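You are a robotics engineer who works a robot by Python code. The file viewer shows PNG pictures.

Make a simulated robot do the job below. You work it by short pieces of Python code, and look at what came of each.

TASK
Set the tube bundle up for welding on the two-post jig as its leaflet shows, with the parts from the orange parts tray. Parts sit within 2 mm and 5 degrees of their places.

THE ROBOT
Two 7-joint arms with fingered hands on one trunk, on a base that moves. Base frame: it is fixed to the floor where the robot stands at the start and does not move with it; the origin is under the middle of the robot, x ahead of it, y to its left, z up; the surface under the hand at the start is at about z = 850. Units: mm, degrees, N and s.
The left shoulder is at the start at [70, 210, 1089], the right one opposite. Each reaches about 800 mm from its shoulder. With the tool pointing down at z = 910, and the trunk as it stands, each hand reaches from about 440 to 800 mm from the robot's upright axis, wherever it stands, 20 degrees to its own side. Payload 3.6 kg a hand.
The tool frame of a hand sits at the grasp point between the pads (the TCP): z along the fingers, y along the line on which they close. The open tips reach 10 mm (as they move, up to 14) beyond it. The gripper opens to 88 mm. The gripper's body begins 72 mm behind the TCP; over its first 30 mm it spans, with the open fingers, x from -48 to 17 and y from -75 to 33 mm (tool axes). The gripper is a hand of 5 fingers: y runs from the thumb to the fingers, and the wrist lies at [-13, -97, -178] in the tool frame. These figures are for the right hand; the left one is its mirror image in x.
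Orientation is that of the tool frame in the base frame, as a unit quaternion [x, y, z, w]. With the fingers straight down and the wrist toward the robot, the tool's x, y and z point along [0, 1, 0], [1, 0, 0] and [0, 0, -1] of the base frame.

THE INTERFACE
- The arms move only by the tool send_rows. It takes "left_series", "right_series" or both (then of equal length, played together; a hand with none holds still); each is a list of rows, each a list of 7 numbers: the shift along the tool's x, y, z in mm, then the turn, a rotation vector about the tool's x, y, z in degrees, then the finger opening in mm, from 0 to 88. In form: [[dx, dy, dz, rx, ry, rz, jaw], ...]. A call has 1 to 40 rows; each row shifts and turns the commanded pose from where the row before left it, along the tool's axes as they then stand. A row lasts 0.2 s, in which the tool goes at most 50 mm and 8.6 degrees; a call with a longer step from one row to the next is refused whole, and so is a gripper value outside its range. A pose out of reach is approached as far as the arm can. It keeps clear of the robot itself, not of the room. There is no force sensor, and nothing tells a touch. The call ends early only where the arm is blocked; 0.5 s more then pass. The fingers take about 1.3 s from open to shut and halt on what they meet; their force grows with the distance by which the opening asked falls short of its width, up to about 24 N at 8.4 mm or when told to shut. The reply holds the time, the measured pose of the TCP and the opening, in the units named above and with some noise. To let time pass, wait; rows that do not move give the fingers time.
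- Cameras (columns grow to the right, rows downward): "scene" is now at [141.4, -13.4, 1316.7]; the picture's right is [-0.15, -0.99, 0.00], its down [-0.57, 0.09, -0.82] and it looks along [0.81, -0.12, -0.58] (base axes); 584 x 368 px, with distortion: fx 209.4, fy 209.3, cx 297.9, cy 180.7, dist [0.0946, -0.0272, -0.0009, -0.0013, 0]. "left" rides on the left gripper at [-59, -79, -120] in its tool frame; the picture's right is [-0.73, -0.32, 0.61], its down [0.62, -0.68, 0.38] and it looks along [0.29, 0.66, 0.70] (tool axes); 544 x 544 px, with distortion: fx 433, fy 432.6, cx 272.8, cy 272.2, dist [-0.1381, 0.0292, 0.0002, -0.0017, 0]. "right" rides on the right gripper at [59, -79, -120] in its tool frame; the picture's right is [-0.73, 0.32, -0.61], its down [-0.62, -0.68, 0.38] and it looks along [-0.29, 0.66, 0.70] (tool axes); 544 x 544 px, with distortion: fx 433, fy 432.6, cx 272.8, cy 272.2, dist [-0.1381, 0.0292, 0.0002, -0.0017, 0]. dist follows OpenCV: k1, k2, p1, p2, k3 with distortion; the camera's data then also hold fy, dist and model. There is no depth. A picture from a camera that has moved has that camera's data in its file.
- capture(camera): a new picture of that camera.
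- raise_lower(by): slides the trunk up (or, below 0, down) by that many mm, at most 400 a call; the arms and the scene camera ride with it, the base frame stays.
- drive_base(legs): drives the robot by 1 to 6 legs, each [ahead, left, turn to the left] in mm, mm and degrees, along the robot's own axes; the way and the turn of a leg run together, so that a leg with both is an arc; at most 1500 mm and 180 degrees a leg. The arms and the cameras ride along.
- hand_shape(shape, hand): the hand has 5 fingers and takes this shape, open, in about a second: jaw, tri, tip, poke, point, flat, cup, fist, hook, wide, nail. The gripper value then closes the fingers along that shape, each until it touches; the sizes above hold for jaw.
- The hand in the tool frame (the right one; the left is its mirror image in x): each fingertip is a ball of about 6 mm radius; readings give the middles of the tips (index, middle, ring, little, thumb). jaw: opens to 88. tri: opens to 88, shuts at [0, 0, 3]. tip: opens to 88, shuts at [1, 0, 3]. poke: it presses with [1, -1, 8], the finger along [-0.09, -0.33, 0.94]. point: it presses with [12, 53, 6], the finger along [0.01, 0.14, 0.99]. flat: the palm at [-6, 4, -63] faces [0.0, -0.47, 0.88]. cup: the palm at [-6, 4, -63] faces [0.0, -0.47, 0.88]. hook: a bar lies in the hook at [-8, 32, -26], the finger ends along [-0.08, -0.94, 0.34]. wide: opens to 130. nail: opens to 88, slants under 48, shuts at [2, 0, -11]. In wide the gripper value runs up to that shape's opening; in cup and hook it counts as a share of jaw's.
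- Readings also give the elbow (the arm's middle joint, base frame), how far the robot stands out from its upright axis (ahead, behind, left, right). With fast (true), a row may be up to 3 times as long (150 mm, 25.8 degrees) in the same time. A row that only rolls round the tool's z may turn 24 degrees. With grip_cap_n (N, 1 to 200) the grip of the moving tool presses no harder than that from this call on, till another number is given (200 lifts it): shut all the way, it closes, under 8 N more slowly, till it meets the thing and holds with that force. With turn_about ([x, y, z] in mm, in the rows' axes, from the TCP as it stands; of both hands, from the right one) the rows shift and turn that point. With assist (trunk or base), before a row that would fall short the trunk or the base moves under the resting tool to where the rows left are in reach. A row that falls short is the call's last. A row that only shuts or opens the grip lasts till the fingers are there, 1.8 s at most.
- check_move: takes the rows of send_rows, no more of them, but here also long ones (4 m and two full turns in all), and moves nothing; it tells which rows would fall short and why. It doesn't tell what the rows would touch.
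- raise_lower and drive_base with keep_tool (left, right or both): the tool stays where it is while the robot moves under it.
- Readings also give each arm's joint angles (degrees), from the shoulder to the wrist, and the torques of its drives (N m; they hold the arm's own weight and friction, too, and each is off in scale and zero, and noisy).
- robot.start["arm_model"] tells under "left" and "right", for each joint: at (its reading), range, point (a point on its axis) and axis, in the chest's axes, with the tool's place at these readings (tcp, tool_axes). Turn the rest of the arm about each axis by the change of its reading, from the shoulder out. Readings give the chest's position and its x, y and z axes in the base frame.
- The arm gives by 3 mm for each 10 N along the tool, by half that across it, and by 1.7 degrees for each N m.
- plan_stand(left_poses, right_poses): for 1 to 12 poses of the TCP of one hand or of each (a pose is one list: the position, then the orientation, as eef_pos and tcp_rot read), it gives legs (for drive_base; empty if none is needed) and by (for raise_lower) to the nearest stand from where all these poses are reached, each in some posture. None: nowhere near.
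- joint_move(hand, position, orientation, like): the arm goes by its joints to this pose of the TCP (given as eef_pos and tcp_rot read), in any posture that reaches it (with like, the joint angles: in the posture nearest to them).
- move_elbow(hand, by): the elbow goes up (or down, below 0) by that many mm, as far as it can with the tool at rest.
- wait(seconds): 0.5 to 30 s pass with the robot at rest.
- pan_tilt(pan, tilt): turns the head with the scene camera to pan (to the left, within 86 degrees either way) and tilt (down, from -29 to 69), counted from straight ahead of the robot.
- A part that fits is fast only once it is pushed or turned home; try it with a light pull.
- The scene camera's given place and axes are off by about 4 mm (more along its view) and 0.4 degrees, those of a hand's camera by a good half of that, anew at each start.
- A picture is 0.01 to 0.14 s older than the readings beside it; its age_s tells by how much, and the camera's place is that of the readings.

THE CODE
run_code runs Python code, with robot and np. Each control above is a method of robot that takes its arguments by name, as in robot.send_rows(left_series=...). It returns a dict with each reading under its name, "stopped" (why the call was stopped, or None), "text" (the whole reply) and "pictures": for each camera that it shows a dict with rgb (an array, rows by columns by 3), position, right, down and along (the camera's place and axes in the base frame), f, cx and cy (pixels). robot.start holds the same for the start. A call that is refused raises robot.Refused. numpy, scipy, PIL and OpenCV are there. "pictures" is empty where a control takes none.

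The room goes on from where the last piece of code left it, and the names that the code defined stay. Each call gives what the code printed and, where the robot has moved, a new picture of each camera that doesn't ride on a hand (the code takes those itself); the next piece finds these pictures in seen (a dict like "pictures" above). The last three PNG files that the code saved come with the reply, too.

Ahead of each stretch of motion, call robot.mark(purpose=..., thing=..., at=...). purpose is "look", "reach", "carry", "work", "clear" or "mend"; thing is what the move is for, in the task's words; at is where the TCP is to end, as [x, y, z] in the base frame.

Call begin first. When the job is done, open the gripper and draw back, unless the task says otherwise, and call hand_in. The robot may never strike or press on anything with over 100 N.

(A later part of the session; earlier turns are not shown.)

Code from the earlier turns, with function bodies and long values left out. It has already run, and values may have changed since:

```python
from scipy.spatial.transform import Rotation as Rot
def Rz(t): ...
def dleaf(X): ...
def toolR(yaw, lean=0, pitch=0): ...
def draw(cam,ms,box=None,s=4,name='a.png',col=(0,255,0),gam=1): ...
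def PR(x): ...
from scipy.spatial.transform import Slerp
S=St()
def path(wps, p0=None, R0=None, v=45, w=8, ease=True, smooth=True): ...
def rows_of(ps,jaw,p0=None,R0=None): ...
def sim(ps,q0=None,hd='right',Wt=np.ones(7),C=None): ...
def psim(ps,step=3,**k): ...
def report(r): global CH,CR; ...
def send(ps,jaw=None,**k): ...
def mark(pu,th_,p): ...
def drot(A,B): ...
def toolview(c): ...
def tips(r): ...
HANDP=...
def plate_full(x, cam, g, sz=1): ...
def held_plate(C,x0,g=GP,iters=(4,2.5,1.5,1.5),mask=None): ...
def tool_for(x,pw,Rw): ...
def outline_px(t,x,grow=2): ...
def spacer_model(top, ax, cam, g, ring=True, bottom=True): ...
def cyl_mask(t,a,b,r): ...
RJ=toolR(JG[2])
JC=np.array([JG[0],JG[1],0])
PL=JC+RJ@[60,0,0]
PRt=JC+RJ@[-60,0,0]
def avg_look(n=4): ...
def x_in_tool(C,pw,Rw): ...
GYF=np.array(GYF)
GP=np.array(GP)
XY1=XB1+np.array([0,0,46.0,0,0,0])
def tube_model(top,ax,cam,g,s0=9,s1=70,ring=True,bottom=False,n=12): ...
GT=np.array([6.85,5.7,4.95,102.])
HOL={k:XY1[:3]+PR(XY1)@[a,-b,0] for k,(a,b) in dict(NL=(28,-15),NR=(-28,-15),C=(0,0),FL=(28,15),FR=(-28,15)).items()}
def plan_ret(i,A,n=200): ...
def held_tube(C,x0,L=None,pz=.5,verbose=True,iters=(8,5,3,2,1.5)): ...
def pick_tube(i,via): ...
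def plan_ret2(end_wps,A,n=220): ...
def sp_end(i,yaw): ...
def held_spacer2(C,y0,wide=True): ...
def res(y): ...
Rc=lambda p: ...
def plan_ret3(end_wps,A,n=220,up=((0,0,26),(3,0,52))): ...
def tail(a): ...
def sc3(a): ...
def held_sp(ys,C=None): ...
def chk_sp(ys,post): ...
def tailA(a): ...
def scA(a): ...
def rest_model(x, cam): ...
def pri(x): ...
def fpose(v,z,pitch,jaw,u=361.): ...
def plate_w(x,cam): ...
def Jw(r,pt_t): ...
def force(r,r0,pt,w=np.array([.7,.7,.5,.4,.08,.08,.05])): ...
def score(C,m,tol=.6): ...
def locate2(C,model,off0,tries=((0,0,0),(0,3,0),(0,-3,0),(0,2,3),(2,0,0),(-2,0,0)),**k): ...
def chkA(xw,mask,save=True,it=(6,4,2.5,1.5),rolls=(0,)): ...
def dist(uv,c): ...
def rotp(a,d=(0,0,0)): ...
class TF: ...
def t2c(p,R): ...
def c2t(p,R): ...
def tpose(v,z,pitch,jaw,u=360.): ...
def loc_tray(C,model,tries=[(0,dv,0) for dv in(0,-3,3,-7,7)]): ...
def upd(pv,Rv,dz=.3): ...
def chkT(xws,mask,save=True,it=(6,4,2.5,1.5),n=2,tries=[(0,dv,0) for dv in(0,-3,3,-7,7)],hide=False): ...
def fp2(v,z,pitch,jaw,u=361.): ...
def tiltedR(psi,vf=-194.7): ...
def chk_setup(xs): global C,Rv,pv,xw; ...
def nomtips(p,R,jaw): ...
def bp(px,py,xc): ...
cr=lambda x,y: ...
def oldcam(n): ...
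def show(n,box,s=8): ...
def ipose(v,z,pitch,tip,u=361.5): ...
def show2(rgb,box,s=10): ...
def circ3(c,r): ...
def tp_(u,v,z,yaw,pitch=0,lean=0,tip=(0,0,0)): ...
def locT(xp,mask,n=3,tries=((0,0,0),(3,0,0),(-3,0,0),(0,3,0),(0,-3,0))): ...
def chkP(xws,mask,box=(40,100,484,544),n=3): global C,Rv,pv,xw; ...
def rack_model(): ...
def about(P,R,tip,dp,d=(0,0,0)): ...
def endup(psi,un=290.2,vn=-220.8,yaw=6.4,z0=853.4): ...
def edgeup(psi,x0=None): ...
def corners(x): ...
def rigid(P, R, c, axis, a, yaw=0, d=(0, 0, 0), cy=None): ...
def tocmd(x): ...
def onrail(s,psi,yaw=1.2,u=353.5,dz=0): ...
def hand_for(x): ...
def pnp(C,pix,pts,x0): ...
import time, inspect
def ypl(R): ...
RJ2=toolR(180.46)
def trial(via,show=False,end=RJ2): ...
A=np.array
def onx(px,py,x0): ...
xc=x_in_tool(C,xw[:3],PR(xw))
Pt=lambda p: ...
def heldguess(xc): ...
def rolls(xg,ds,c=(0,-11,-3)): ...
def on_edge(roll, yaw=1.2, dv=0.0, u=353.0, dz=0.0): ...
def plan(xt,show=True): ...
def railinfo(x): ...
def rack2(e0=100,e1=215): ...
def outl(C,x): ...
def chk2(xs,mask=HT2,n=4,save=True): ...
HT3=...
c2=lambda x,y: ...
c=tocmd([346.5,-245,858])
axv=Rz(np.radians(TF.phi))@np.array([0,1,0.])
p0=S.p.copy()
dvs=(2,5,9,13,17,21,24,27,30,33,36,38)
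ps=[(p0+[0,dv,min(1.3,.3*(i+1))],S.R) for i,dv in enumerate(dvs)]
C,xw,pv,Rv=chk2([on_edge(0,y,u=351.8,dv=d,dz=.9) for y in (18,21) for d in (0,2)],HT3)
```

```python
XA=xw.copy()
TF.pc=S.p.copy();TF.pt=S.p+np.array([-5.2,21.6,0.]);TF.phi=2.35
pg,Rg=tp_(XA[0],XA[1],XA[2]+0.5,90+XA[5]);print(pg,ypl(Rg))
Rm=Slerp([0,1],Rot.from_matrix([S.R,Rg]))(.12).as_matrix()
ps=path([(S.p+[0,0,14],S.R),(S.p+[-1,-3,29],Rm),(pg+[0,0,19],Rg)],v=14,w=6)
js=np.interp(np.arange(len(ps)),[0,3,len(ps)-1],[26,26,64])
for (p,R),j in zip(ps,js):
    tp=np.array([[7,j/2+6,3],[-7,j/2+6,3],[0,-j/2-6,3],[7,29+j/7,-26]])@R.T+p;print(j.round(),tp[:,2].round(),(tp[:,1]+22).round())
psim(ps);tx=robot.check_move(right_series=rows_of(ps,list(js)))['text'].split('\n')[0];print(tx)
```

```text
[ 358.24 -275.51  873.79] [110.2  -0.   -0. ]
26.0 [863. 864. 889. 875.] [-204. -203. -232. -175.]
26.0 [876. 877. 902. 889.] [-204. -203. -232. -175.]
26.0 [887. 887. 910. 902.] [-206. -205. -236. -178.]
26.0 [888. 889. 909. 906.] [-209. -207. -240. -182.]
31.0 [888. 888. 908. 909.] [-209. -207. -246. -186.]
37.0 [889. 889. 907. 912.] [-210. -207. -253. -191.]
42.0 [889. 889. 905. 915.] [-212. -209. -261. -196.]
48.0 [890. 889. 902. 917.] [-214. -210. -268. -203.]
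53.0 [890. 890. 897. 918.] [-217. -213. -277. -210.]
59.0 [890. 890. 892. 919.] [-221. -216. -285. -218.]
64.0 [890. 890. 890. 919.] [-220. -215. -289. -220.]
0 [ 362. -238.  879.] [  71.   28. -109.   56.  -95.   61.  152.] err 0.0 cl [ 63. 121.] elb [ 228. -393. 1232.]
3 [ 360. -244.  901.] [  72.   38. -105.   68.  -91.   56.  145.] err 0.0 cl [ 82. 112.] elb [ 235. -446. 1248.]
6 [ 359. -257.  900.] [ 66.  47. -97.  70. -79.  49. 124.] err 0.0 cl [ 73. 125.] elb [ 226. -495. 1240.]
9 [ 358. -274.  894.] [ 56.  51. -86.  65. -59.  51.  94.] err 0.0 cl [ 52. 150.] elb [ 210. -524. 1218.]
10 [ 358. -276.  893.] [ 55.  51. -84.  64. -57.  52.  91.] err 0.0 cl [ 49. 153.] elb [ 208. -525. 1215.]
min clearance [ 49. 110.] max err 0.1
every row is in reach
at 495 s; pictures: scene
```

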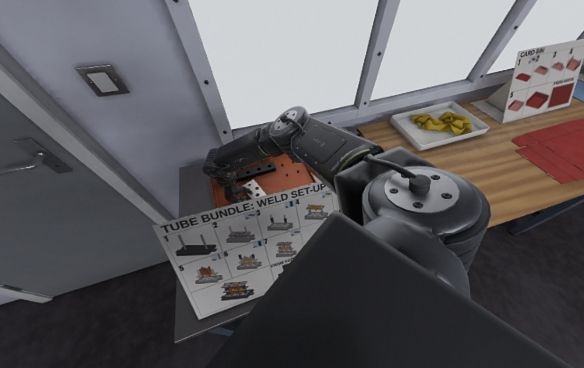

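```python
mark('reach','steel plate',pg)
r=send(ps,list(js))
time.sleep(.3)
C,xw,pv,Rv=chkT([XA],HANDP,n=3);print(pv-S.p,tips(r));railinfo(xw)
```

```text
t 497.3 stop None tcp [ 357.37 -276.98  892.9 ] d [-0.87 -1.46  0.11] dR [ 0.1 -0.1  0.1] open 65.8
 q [54.8, 52.3, -84.1, 65.8, -57.6, 51.1, 91.8] elb [ 208.09 -531.54 1216.1 ] cl [ 50. 151.] chest [-226.81 -290.17 1335.  ] tq [12.88, 3.8, 3.54, 1.23, 0.43, 0.13, -0.02]
["right joints allow a turn about the tool's z of: [30.0, -40.0]"]
locate n 45 med 0.09 d [-1.18  1.36  0.45  0.1   0.13  0.01] | tcp [ 351.91 -254.28  891.51] off [-6.33 21.23 -1.28] [ 0.29 -0.02 -2.27]
plate (218, array([ 351.39, -253.89,  872.93,   -0.04,   -0.09,   17.87]))
tips world [[333.3, -221.8, 889.1], [347.1, -216.5, 888.2], [363.4, -291.2, 889.0]]
tips in plate [[-7.4, 36.1, 16.2], [7.4, 36.9, 15.3], [-0.0, -39.2, 16.1]]
[-6.33 21.23 -1.28] [[7.7, 36.6, 2.6], [-7.1, 37.4, 3.5], [0.5, -38.7, 2.3]]
gap [0.1 0.2 0.3 0.4] centre left of rail middle -0.35 roll -0.0
at 497 s; pictures: scene, a.png
```

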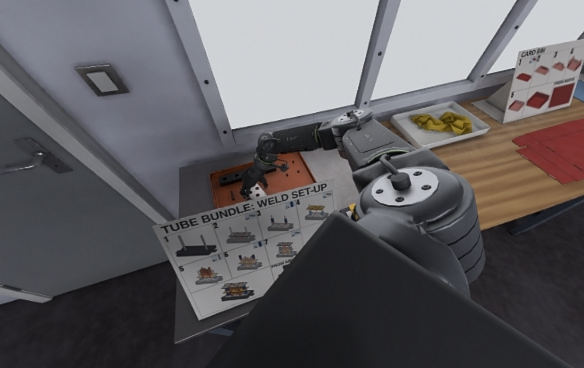

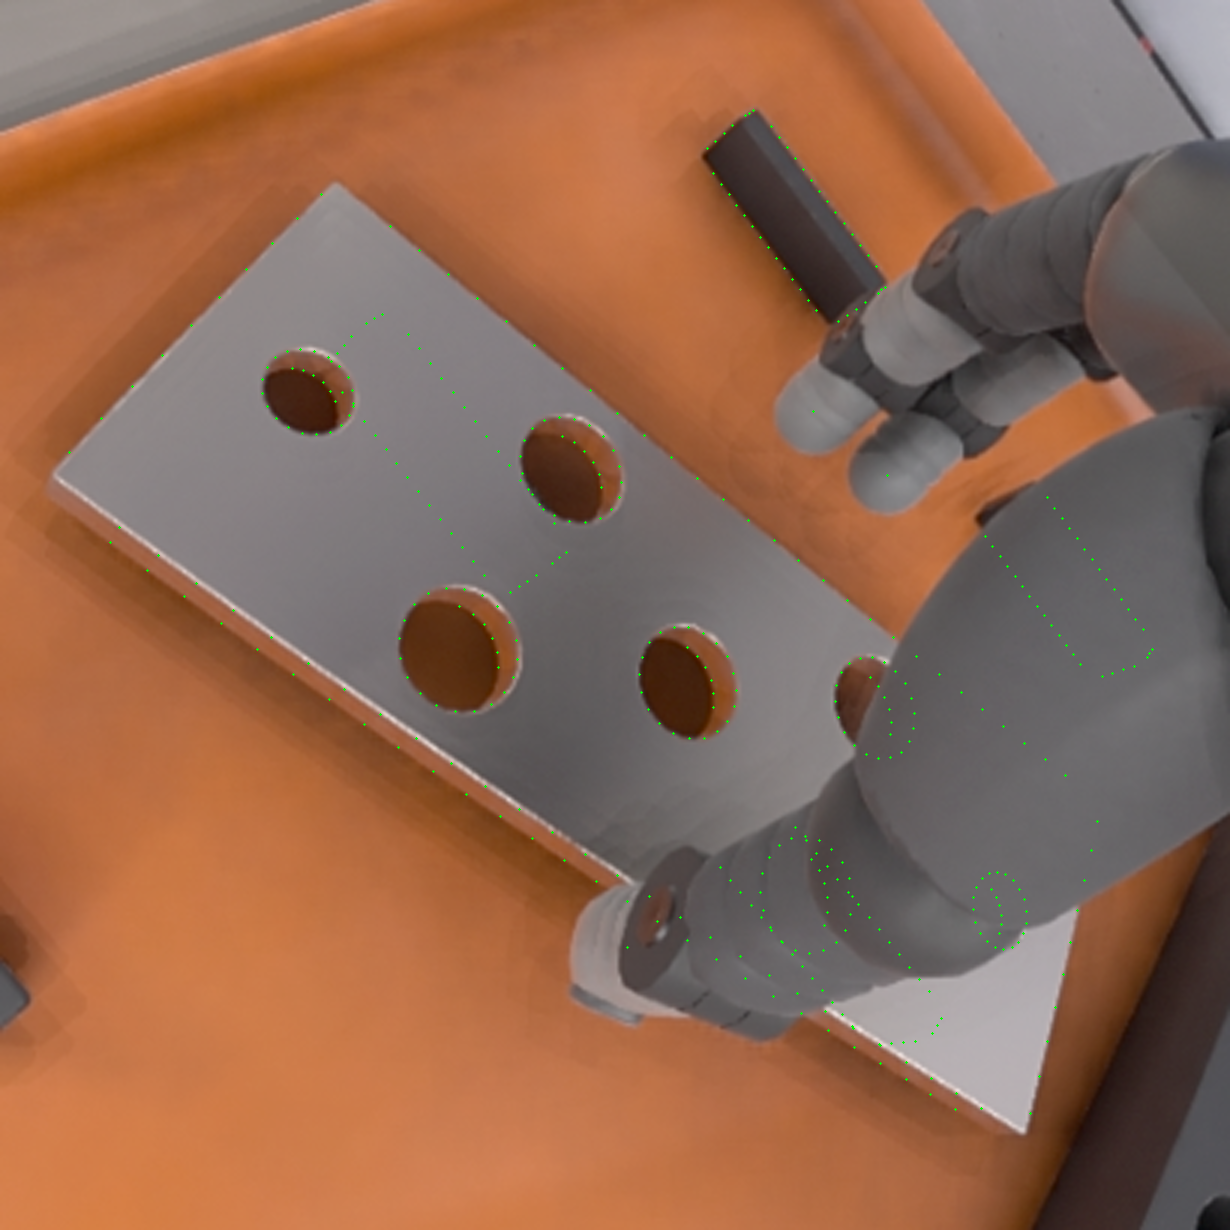

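```python
XA=xw.copy()
Rt=toolR(90+XA[5]);pt=XA[:3]+np.array([0,0.2,0.1])
Zq=Rz(np.radians(TF.phi));p2=S.p+Zq@(pt-pv);R2=Zq@Rt@Rv.T@Zq.T@S.R;print(p2,ypl(R2))
ps=path([(p2,R2)],v=7);n=len(ps)
r=send(ps,list(np.linspace(64,60,n)))
time.sleep(.3)
C,xw,pv,Rv=chkT([XA],HANDP,n=4);print(pv-S.p,tips(r));railinfo(xw);print('plate in tool',Rv.T@(xw[:3]-pv))
```

```text
[ 357.7  -274.94  874.31] [110.1   0.1   0.3]
t 498.7 stop None tcp [ 357.18 -275.5   873.2 ] d [-0.53 -0.57 -1.11] dR [-0.   0.2  0.1] open 58.7
 q [53.2, 49.7, -83.9, 61.7, -57.0, 51.1, 89.6] elb [ 203.37 -519.02 1205.8 ] cl [ 39. 159.] chest [-226.81 -290.17 1335.  ] tq [13.98, 3.19, 2.69, 2.15, 0.31, 0.1, 0.09]
["right joints allow a turn about the tool's z of: [30.0, -40.0]"]
locate n 41 med 0.12 d [-0.35  0.22  1.69 -0.06 -0.1   0.01] | tcp [ 351.03 -252.45  872.64] off [-6.67 22.49 -1.67] [-0.11  0.29 -2.36]
plate (213, array([ 350.98, -252.92,  872.44,   -0.33,    0.06,   17.74]))
tips world [[332.9, -220.3, 868.1], [347.4, -215.9, 870.3], [362.1, -285.7, 871.5]]
tips in plate [[-7.3, 36.6, -4.1], [7.8, 36.3, -1.9], [0.6, -34.6, -1.1]]
[-6.67 22.49 -1.67] [[7.4, 36.2, 4.4], [-7.7, 35.9, 2.1], [-0.4, -35.0, 1.3]]
gap [-0.3 -0.2 -0.2 -0.2] centre left of rail middle 0.6 roll -0.3
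plate in tool [ 0.19 -0.43  0.2 ]
at 499 s; pictures: scene, a.png
```

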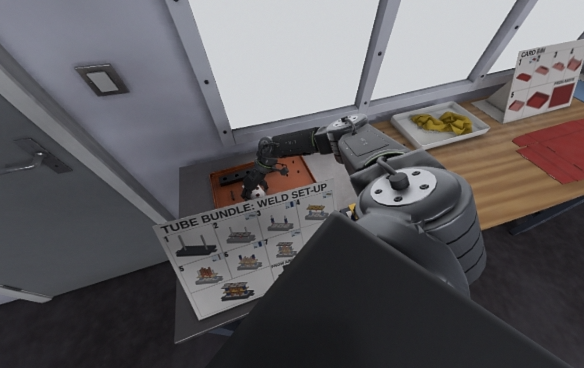

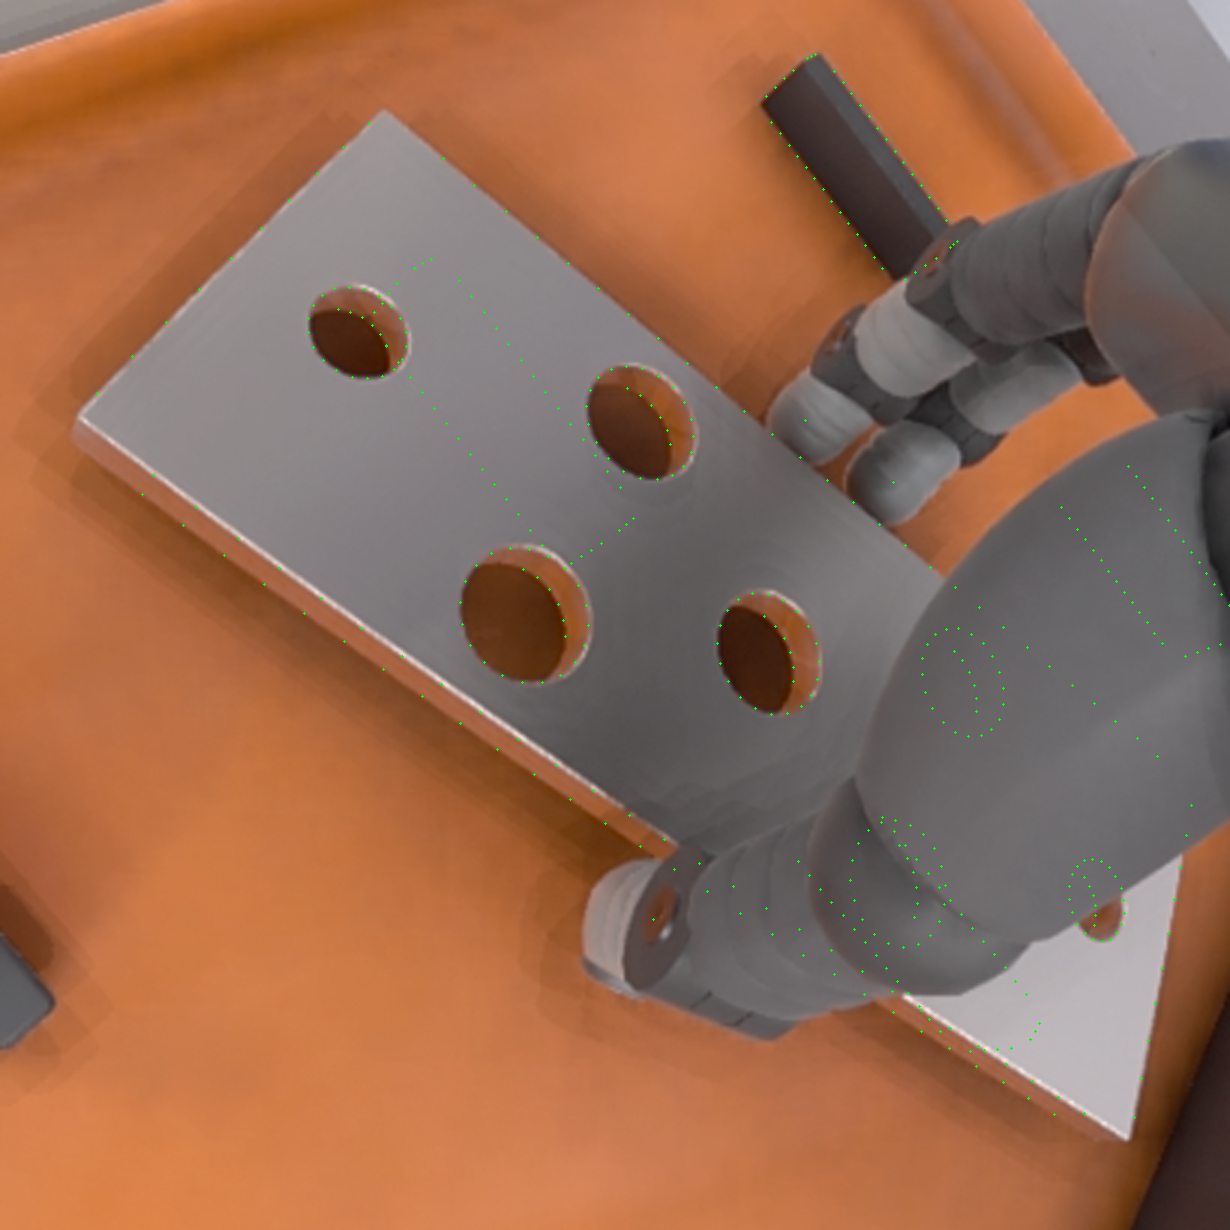

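```python
p2,R2=about(S.p,S.R,(0,0,3),-1.3)
r=send([(p2,R2)]*6,[60,56,52,48,48,48],grip_cap_n=18)
time.sleep(.5)
C,xw,pv,Rv=chkT([xw],HANDP,n=4);print(pv-S.p,tips(r));railinfo(xw);print('plate in tool',Rv.T@(xw[:3]-pv),drot(PR(xw)@np.diag([-1,1,-1]),Rv))
```

```text
t 500.8 stop None tcp [ 356.95 -275.31  873.4 ] d [-0.78 -0.31 -0.91] dR [-0.2 -0.1 -0. ] open 50.1
 q [52.6, 49.8, -83.1, 61.3, -55.8, 51.4, 88.1] elb [ 205.95 -520.15 1204.7 ] cl [ 37. 160.] chest [-226.82 -290.03 1334.9 ] tq [13.27, 3.46, 3.16, 1.43, 0.32, 0.14, 0.01]
["right joints allow a turn about the tool's z of: [30.0, -40.0]"]
locate n 42 med 0.07 d [-1.59  1.64 -1.69 -0.03 -0.09  0.05] | tcp [ 351.14 -253.17  873.67] off [-6.59 21.83 -0.64] [-0.3   0.12 -2.24]
plate (204, array([ 350.49, -251.84,  873.19,   -0.29,    0.1 ,   17.1 ]))
tips world [[334.1, -224.8, 869.5], [347.9, -220.0, 871.3], [360.7, -282.9, 870.2]]
tips in plate [[-7.7, 30.7, -3.6], [6.9, 31.2, -1.7], [0.7, -32.7, -3.1]]
[-6.59 21.83 -0.64] [[7.5, 32.2, 4.7], [-7.1, 32.5, 2.8], [0.0, -31.3, 3.0]]
gap [0.6 0.5 0.5 0.5] centre left of rail middle 1.68 roll -0.3
plate in tool [0.21 1.46 0.49] [-0.96 -0.54 -0.8 ]
at 501 s; pictures: scene, a.png
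```

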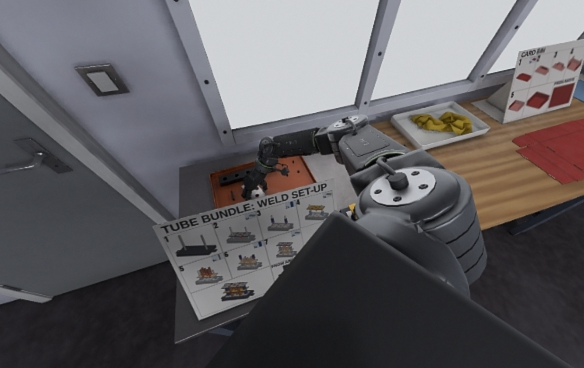

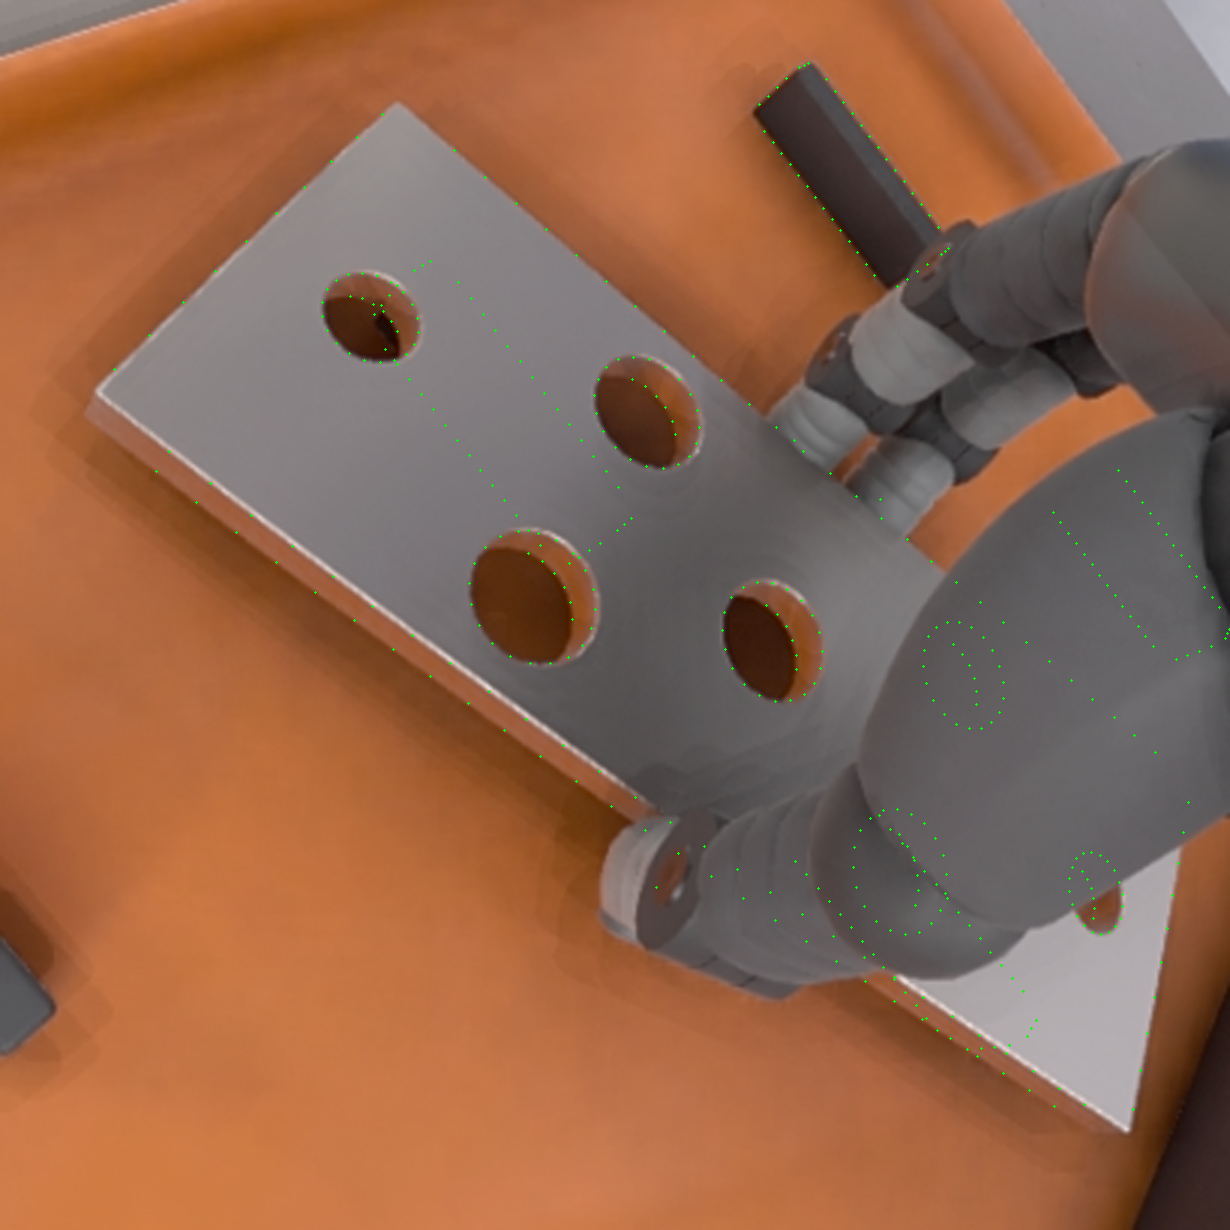

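```python
def inhand(n=4,x0=None):
    global xc
    C=avg_look(n);xc,t=held_plate(C,xc if x0 is None else x0);return C,xc
x0=x_in_tool(C,xw[:3],PR(xw)@np.diag([-1,1,-1]));C0,xc=inhand(4,x0);xc0=xc.copy()
p0=S.p.copy()
mark('carry','steel plate',p0+[0,0,5])
r=send([(p0+[0,0,dz],S.R) for dz in (0,0,1.5,3.5,5)],[45]*5,grip_cap_n=20)
C,xc=inhand();print(xc-xc0,tips(r))
time.sleep(2.5)
C,xc=inhand();print(xc-xc0)
m=plate_full(xc,toolview(C),GP);t=toolview(C);t.vis=[0,1,0,0];_=draw(t,[plate_full(xc,t,GP)],(0,134,410,544),3,'a.png',gam=.7)
```

```text
fit n 208 / 334 med 0.12 x [ 0.21  1.46  0.49  1.08 -0.23  0.8 ] sd [0.02 0.04 0.05 0.08 0.05 0.03]
t 502.5 stop None tcp [ 356.64 -275.83  877.2 ] d [-1.09 -0.83 -2.11] dR [-0.2 -0.1 -0. ] open 48.2
 q [52.9, 50.4, -83.2, 62.3, -56.1, 51.4, 88.7] elb [ 204.91 -525.7  1203.7 ] cl [ 40. 159.] chest [-226.24 -290.12 1334.9 ] tq [15.64, 3.39, 3.57, 1.55, 0.63, 0.23, 0.03]
["right joints allow a turn about the tool's z of: [30.0, -40.0]"]
fit n 206 / 334 med 0.14 x [0.15 1.36 1.07 1.23 0.17 0.45] sd [0.02 0.04 0.05 0.08 0.05 0.04]
[-0.06 -0.1   0.58  0.16  0.4  -0.35] [[7.2, 32.5, 3.1], [-6.7, 31.2, 4.6], [0.4, -29.9, 2.2]]
fit n 206 / 334 med 0.14 x [0.15 1.36 1.07 1.24 0.17 0.45] sd [0.02 0.04 0.06 0.08 0.05 0.04]
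[-0.06 -0.1   0.59  0.16  0.41 -0.35]
at 502 s; pictures: scene, a.png
```

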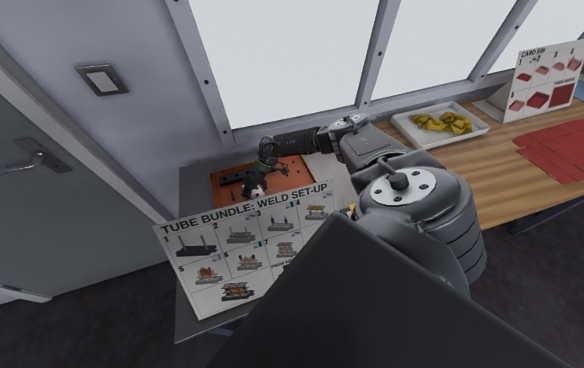

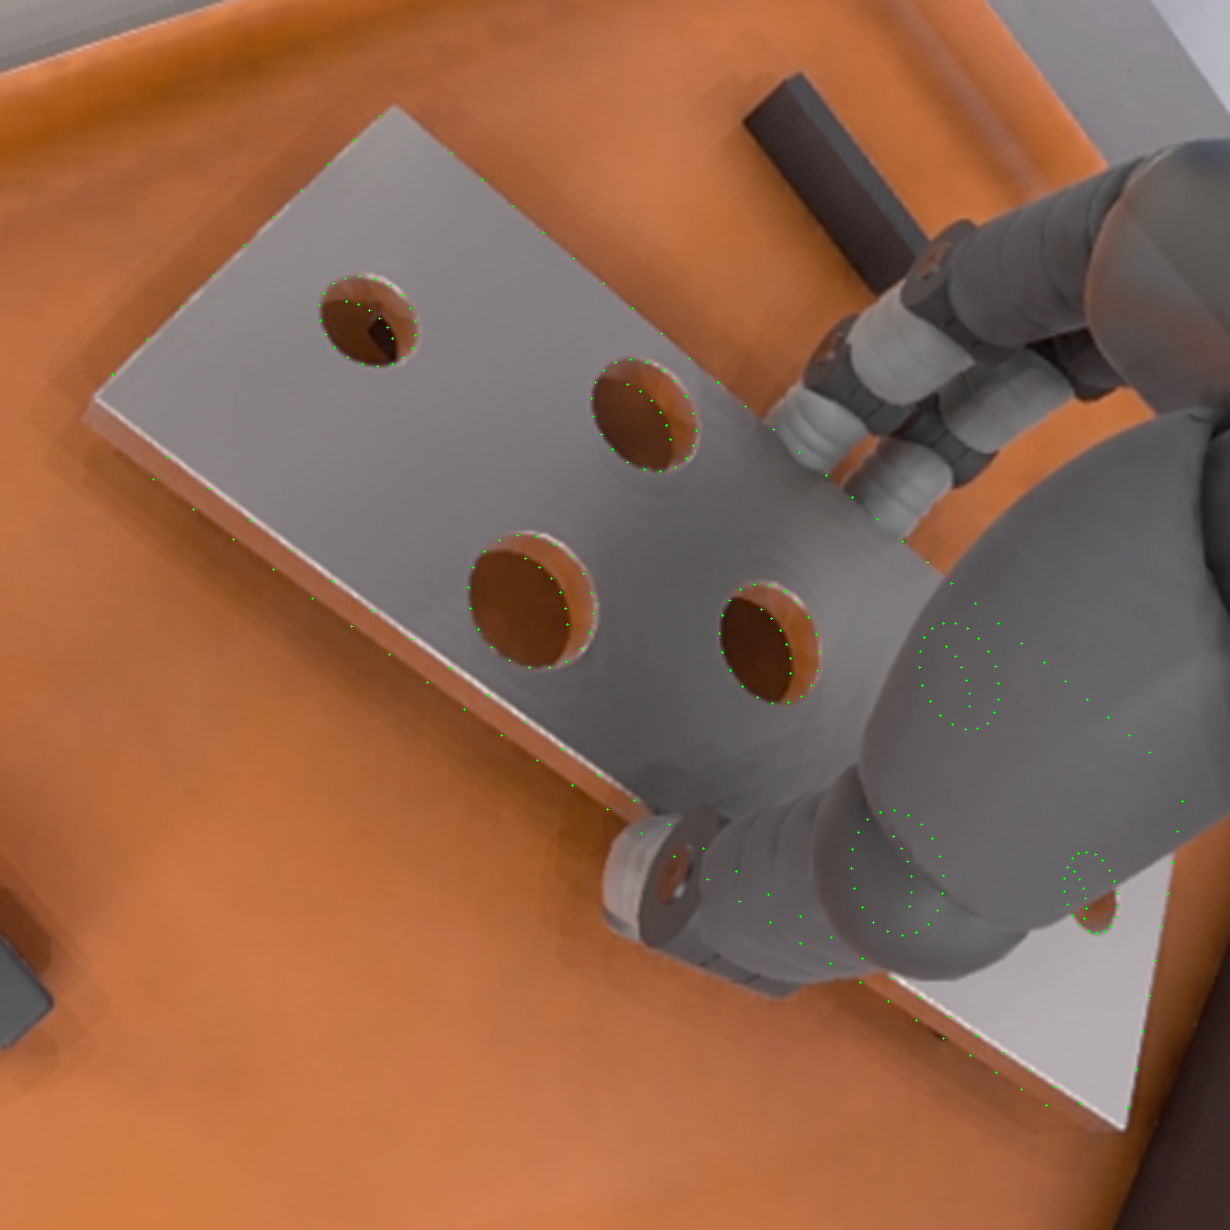

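```python
C,xc=inhand();xc1=xc.copy()
r=robot.wait(seconds=3);report(r)
C,xc=inhand();print(xc-xc1,tips(r))
```

```text
fit n 206 / 334 med 0.14 x [0.15 1.35 1.07 1.24 0.18 0.45] sd [0.02 0.04 0.05 0.08 0.05 0.04]
t 505.5 stop None tcp [ 356.7  -275.76  877.2 ] d [-1.03 -0.75 -2.11] dR [-0.2 -0.1 -0. ] open 48.2
 q [52.9, 50.4, -83.2, 62.3, -56.1, 51.3, 88.7] elb [ 204.91 -525.7  1203.7 ] cl [ 40. 159.] chest [-226.24 -290.12 1334.9 ] tq [15.26, 3.52, 3.57, 1.63, 0.6, 0.16, 0.12]
fit n 210 / 334 med 0.13 x [ 0.4   1.45  1.15  1.13 -0.73  0.57] sd [0.02 0.04 0.05 0.07 0.05 0.03]
[ 0.24  0.1   0.09 -0.11 -0.91  0.12] [[6.9, 31.6, 3.7], [-7.7, 30.5, 2.6], [0.4, -29.9, 2.2]]
at 505 s; pictures: scene
```

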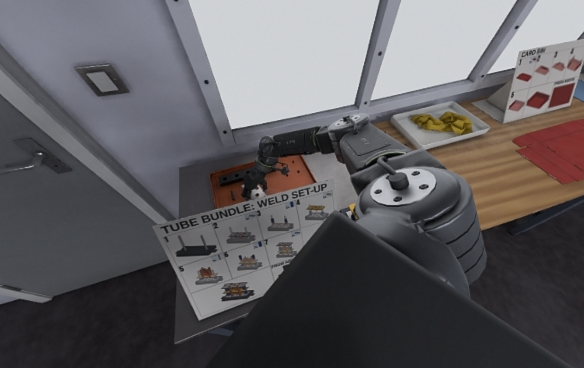

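```python
def trial2(via,end,show=False,v=30,w=5):
    p1=path([(S.p+[0,0,22],None)],v=11.01,ease=False)
    a=p1+path(via+[(np.array([162,-638,1003.]),end)],*p1[-1],v=v,w=w)
    b=path([(np.array([162,-638,963.]),end)],*a[-1],v=20)
    o=sim(a+b);Q=np.array([x[0] for x in o])
    print(len(a),'min',Q.min(0).round(),'max',Q.max(0).round(),'end',Q[-1].round(),'err',round(max(x[1] for x in o),1),'cl',np.min([x[2] for x in o],0).round(),'maxstep',np.abs(np.diff(Q,axis=0)).max(0).round())
    # plate clearance to the leaflet and height over the jig
    cs=np.array([[x,y,7] for x in(-75,-38,0,38,75) for y in(-27,27)]);print('   plate-leaflet',min(dleaf(cs@R.T+p).min() for p,R in a).round())
    if show: psim(a+b,step=2)
    if len(a+b)<=40: print('   ',robot.check_move(right_series=rows_of(a+b,45))['text'].split('\n')[0][:200])
    return a
a0=trial2([(A([345,-420,990.]),toolR(98)),(A([285,-600,1025.]),toolR(78)),(A([215,-640,1020.]),toolR(48)),(A([180,-638,1014.]),toolR(10))],RJ,True)
a1=trial2([(A([335,-400,975.]),toolR(112)),(A([275,-560,1012.]),toolR(125)),(A([205,-628,1012.]),toolR(160))],RJ2,True)
a2=trial2([(A([335,-400,975.]),toolR(110)),(A([275,-565,1012.]),toolR(114)),(A([200,-630,1012.]),toolR(145))],RJ2)
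```

```text
31 min [  52.   51. -132.   64.  -57.  -23.   81.] max [ 72. 136. -82. 133.  -6.  52. 100.] end [  72.  132. -132.  127.  -11.  -23.  100.] err 0.1 cl [47. 86.] maxstep [3. 6. 4. 5. 4. 5. 3.]
   plate-leaflet 77.0
0 [ 358. -275.  890.] [ 54.  51. -83.  64. -56.  52.  90.] err 0.0 cl [ 47. 155.] elb [ 209. -526. 1212.]
2 [ 358. -287.  911.] [ 56.  55. -84.  69. -57.  52.  94.] err 0.0 cl [ 59. 143.] elb [ 208. -545. 1226.]
4 [ 355. -334.  947.] [ 57.  66. -83.  79. -57.  51.  98.] err 0.1 cl [ 83. 119.] elb [ 193. -594. 1255.]
6 [ 349. -386.  977.] [ 56.  77. -82.  86. -55.  51.  99.] err 0.1 cl [106. 100.] elb [ 169. -635. 1283.]
8 [ 341. -442.  996.] [ 55.  86. -82.  90. -50.  50.  97.] err 0.0 cl [127.  89.] elb [ 140. -668. 1309.]
10 [ 328. -499. 1009.] [ 53.  95. -84.  93. -43.  49.  92.] err 0.0 cl [149.  99.] elb [ 108. -692. 1336.]
12 [ 309. -555. 1020.] [ 52. 103. -88.  94. -36.  48.  85.] err 0.0 cl [174. 118.] elb [  77. -709. 1361.]
14 [ 282. -603. 1025.] [ 53. 111. -94.  96. -29.  45.  81.] err 0.0 cl [196. 126.] elb [  43. -720. 1383.]
16 [ 258. -622. 1024.] [ 54. 117. -99. 101. -24.  38.  81.] err 0.0 cl [198. 127.] elb [  14. -726. 1398.]
18 [ 232. -636. 1022.] [  55.  123. -105.  106.  -21.   30.   82.] err 0.0 cl [200. 129.] elb [ -15. -729. 1409.]
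20 [ 214. -640. 1020.] [  56.  127. -108.  112.  -18.   22.   85.] err 0.0 cl [196. 128.] elb [ -36. -729. 1418.]
22 [ 203. -640. 1019.] [  56.  129. -110.  117.  -15.   13.   88.] err 0.0 cl [188. 126.] elb [ -49. -728. 1424.]
24 [ 196. -639. 1018.] [  56.  131. -112.  122.  -12.    4.   92.] err 0.0 cl [179. 124.] elb [ -59. -726. 1428.]
26 [ 188. -638. 1016.] [  56.  133. -114.  126.   -9.   -5.   95.] err 0.0 cl [171. 115.] elb [ -67. -726. 1430.]
28 [ 175. -638. 1012.] [  58.  134. -118.  130.   -7.  -15.   98.] err 0.0 cl [163. 104.] elb [ -80. -726. 1426.]
30 [ 162. -638. 1003.] [  62.  136. -123.  133.   -7.  -21.   99.] err 0.1 cl [159.  99.] elb [ -92. -728. 1416.]
32 [ 162. -638.  982.] [  67.  133. -128.  130.   -9.  -22.   99.] err 0.0 cl [153.  91.] elb [ -89. -734. 1394.]
34 [ 162. -638.  963.] [  72.  132. -132.  127.  -11.  -23.  100.] err 0.1 cl [147.  86.] elb [ -86. -737. 1376.]
min clearance [47. 86.] max err 0.1
    every row is in reach
26 min [ 39.  51. -89.  64. -71.  52.  22.] max [ 56. 108. -82. 107. -46.  81.  93.] end [ 39. 102. -89. 103. -71.  74.  22.] err 0.1 cl [47. 73.] maxstep [4. 5. 3. 5. 3. 2. 5.]
   plate-leaflet 77.0
0 [ 358. -275.  890.] [ 54.  51. -83.  64. -56.  52.  90.] err 0.0 cl [ 47. 155.] elb [ 209. -526. 1212.]
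2 [ 357. -286.  910.] [ 56.  55. -84.  69. -57.  53.  92.] err 0.0 cl [ 58. 145.] elb [ 208. -544. 1225.]
4 [ 350. -333.  942.] [ 56.  65. -83.  77. -57.  55.  92.] err 0.0 cl [ 81. 125.] elb [ 195. -587. 1251.]
6 [ 339. -383.  969.] [ 56.  74. -82.  84. -55.  57.  90.] err 0.0 cl [101. 108.] elb [ 176. -625. 1275.]
8 [ 325. -436.  986.] [ 55.  82. -82.  87. -52.  62.  83.] err 0.0 cl [121. 104.] elb [ 154. -654. 1297.]
10 [ 307. -489. 1000.] [ 54.  89. -82.  88. -49.  66.  74.] err 0.0 cl [142. 105.] elb [ 131. -676. 1317.]
12 [ 286. -542. 1010.] [ 52.  95. -84.  88. -46.  70.  64.] err 0.0 cl [163.  92.] elb [ 108. -693. 1337.]
14 [ 263. -577. 1012.] [ 51.  98. -85.  89. -47.  75.  54.] err 0.0 cl [174.  78.] elb [  96. -700. 1347.]
16 [ 244. -600. 1012.] [ 51. 100. -86.  90. -50.  79.  46.] err 0.0 cl [176.  73.] elb [  89. -703. 1353.]
18 [ 225. -617. 1012.] [ 46. 102. -84.  92. -53.  80.  38.] err 0.1 cl [174.  78.] elb [  84. -705. 1362.]
20 [ 205. -628. 1012.] [ 43. 104. -83.  96. -58.  81.  31.] err 0.0 cl [164.  86.] elb [  79. -707. 1372.]
22 [ 185. -634. 1009.] [ 42. 106. -84. 101. -63.  80.  27.] err 0.0 cl [146.  91.] elb [  73. -709. 1379.]
24 [ 165. -638. 1004.] [ 41. 107. -85. 107. -69.  79.  23.] err 0.0 cl [124.  90.] elb [  68. -710. 1385.]
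26 [ 162. -638.  996.] [ 40. 107. -86. 107. -70.  78.  22.] err 0.1 cl [117.  90.] elb [  71. -709. 1382.]
28 [ 162. -638.  967.] [ 39. 103. -88. 104. -71.  74.  22.] err 0.0 cl [110.  92.] elb [  84. -705. 1366.]
29 [ 162. -638.  963.] [ 39. 102. -89. 103. -71.  74.  22.] err 0.0 cl [109.  92.] elb [  86. -704. 1363.]
min clearance [47. 73.] max err 0.1
    every row is in reach
28 min [ 44.  51. -92.  64. -72.  52.  22.] max [ 56. 108. -82. 107. -41.  80.  93.] end [ 44. 102. -92. 103. -72.  75.  22.] err 0.1 cl [47. 75.] maxstep [1. 5. 2. 5. 3. 3. 5.]
   plate-leaflet 77.0
    every row is in reach
at 505 s; pictures: scene
```

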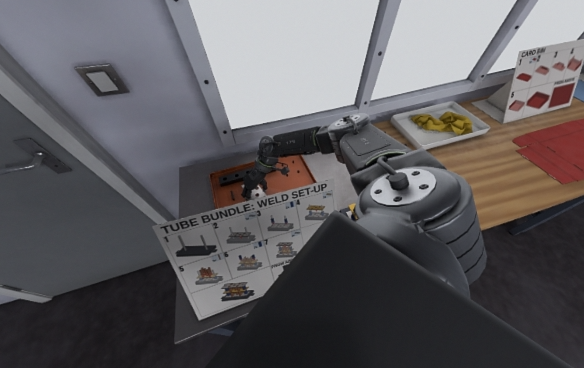

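```python
p1=path([(S.p+[0,0,20],None)],v=20,ease=False);p1=[(S.p+[0,0,6],S.R)]+p1
ps=p1+path([(A([345,-420,990.]),toolR(98)),(A([292,-590,1022.]),toolR(79)),(A([258,-622,1020.]),toolR(66))],*p1[-1],v=32,w=5)
o=sim(ps);print(len(ps),np.min([x[2] for x in o],0),max(x[1] for x in o))
tx=robot.check_move(right_series=rows_of(ps,45))['text'].split('\n')[0];assert tx.startswith('every'),tx
mark('carry','steel plate',A([161.3,-637.5,965.5]))
r=send(ps,45,grip_cap_n=20)
xc1=xc.copy();C,xc=inhand();print(xc-xc1,tips(r))
t=toolview(C);t.vis=[0,1,0,0];_=draw(t,[plate_full(xc,t,GP)],(0,0,544,544),2,'a.png',gam=.7)
```

```text
18 [43.57 88.55] 0.08130575933438385
t 510.0 stop None tcp [ 256.98 -623.09 1018.7 ] d [-1.02 -1.09 -1.3 ] dR [ 0.1 -0.1  0.3] open 48.1
 q [55.3, 116.7, -101.2, 100.6, -23.8, 37.2, 80.6] elb [   9.69 -727.14 1395.1 ] cl [197. 128.] chest [-227.12 -290.69 1335.8 ] tq [-1.03, 5.62, 3.78, -0.25, 0.47, 0.29, 0.12]
["right joints allow a turn about the tool's z of: [180.0, -70.0]"]
fit n 189 / 334 med 0.16 x [ 0.1   1.64  1.57  1.25 -1.87  1.1 ] sd [0.03 0.05 0.08 0.09 0.07 0.04]
[-0.29  0.19  0.42  0.12 -1.13  0.53] [[6.9, 31.6, 3.7], [-7.7, 30.5, 2.6], [0.4, -29.9, 2.2]]
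at 510 s; pictures: scene, a.png
```

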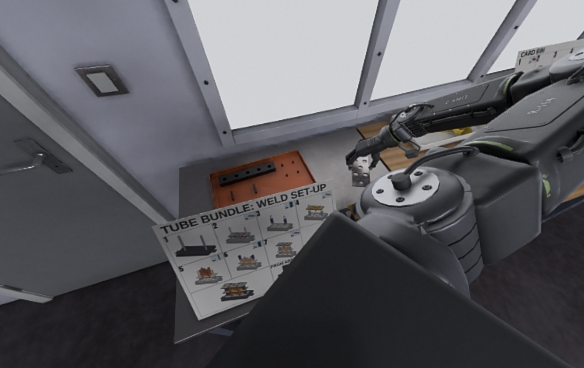

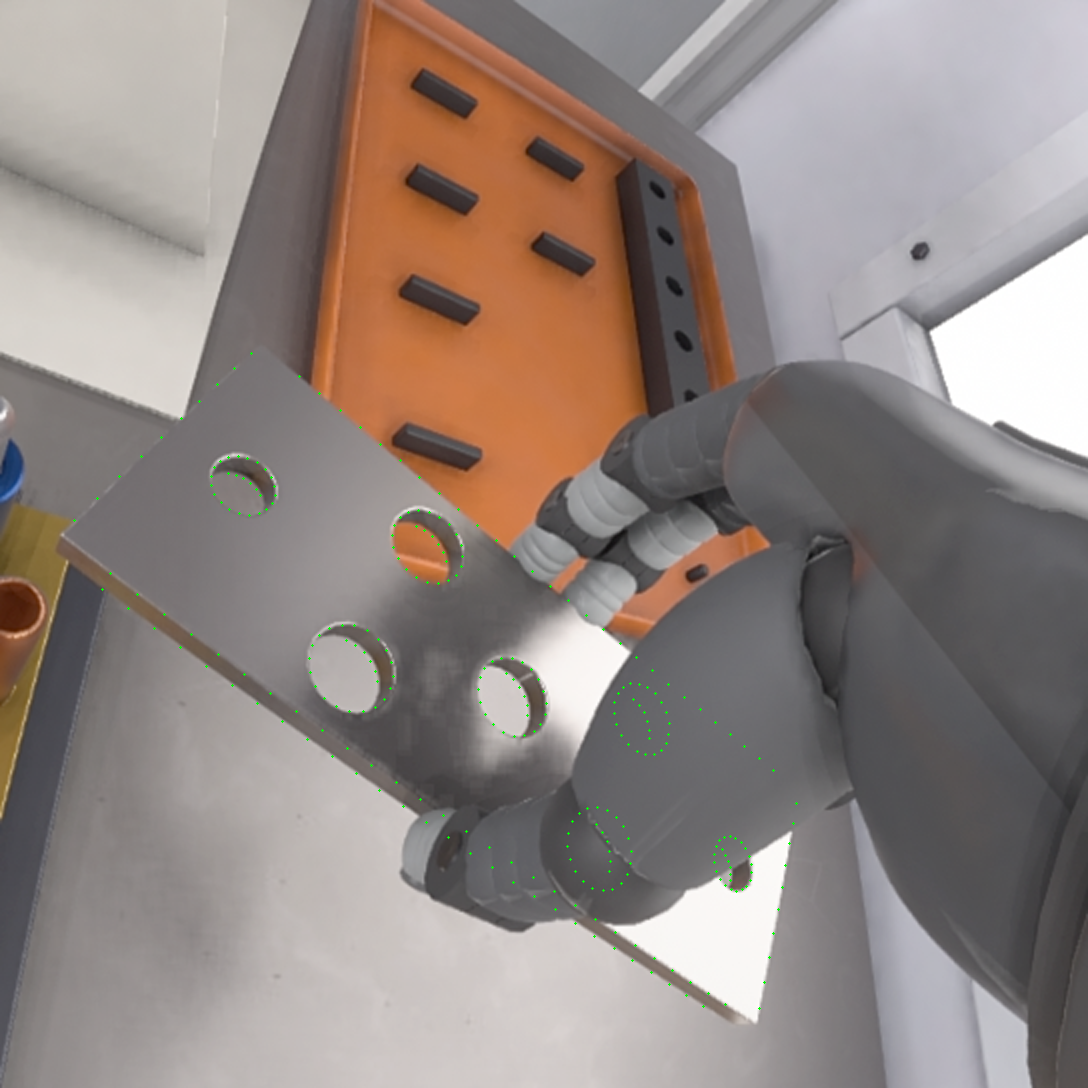

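```python
print(GT,XY1,GYF,HOL,PL,PRt);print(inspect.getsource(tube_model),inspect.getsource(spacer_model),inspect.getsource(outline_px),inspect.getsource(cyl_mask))
xp=xc+[0,0,.25,0,-.7,0.2]
pe,Re=tool_for(xp,JC+[32,0,1004],RJ);print(pe,ypl(Re))
ps=path([(A([222,-638,1014.]),toolR(42)),(pe,Re)],v=30,w=6)
o=sim(ps);print(len(ps),np.min([x[2] for x in o],0),max(x[1] for x in o),o[-1][0].round())
tx=robot.check_move(right_series=rows_of(ps,45))['text'].split('\n')[0];assert tx.startswith('every'),tx
r=send(ps,45,grip_cap_n=22)
xc1=xc.copy();C,xc=inhand(x0=xp);print(xc-xc1,tips(r))
t=toolview(C);t.vis=[0,1,0,0];_=draw(t,[plate_full(xc,t,GP)],(0,0,544,544),2,'a.png',gam=.7)
```

```text
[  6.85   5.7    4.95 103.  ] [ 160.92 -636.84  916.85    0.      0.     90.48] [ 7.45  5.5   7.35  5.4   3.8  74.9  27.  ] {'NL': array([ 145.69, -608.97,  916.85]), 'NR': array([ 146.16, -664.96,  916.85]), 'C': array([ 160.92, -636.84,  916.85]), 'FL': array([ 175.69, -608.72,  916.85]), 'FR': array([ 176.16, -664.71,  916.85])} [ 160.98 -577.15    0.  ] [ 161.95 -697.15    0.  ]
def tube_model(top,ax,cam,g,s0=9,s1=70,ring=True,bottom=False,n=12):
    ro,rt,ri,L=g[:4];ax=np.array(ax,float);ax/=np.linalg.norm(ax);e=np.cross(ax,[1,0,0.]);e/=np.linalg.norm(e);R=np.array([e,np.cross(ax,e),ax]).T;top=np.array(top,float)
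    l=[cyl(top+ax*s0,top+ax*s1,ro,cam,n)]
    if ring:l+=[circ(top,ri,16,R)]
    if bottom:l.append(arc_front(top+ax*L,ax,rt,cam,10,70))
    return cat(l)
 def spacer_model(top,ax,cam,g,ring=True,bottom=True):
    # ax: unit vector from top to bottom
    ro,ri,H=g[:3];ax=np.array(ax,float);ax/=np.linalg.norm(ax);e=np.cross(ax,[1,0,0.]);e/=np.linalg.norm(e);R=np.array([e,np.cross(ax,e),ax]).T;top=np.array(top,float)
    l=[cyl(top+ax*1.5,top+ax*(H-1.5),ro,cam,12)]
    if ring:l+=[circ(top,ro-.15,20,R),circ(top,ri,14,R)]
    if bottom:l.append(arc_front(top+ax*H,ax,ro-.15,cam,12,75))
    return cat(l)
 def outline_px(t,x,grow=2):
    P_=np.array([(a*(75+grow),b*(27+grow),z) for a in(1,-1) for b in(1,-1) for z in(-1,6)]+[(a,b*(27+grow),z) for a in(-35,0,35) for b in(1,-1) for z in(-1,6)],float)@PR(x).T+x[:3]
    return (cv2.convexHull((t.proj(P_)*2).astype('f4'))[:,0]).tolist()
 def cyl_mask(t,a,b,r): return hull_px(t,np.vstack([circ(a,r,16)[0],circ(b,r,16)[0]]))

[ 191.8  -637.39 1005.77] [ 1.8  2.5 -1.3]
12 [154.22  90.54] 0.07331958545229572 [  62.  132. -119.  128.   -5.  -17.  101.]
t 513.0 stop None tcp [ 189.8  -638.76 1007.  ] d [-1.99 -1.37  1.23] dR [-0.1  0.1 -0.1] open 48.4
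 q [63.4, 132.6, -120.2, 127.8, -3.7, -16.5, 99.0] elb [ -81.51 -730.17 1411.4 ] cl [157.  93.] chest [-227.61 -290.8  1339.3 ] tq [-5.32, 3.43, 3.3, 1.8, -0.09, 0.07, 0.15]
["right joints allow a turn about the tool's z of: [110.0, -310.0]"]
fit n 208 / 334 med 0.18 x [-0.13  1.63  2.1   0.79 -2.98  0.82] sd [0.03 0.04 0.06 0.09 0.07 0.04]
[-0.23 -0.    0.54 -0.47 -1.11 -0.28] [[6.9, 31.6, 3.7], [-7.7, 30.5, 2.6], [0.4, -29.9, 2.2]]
at 513 s; pictures: scene, a.png
```

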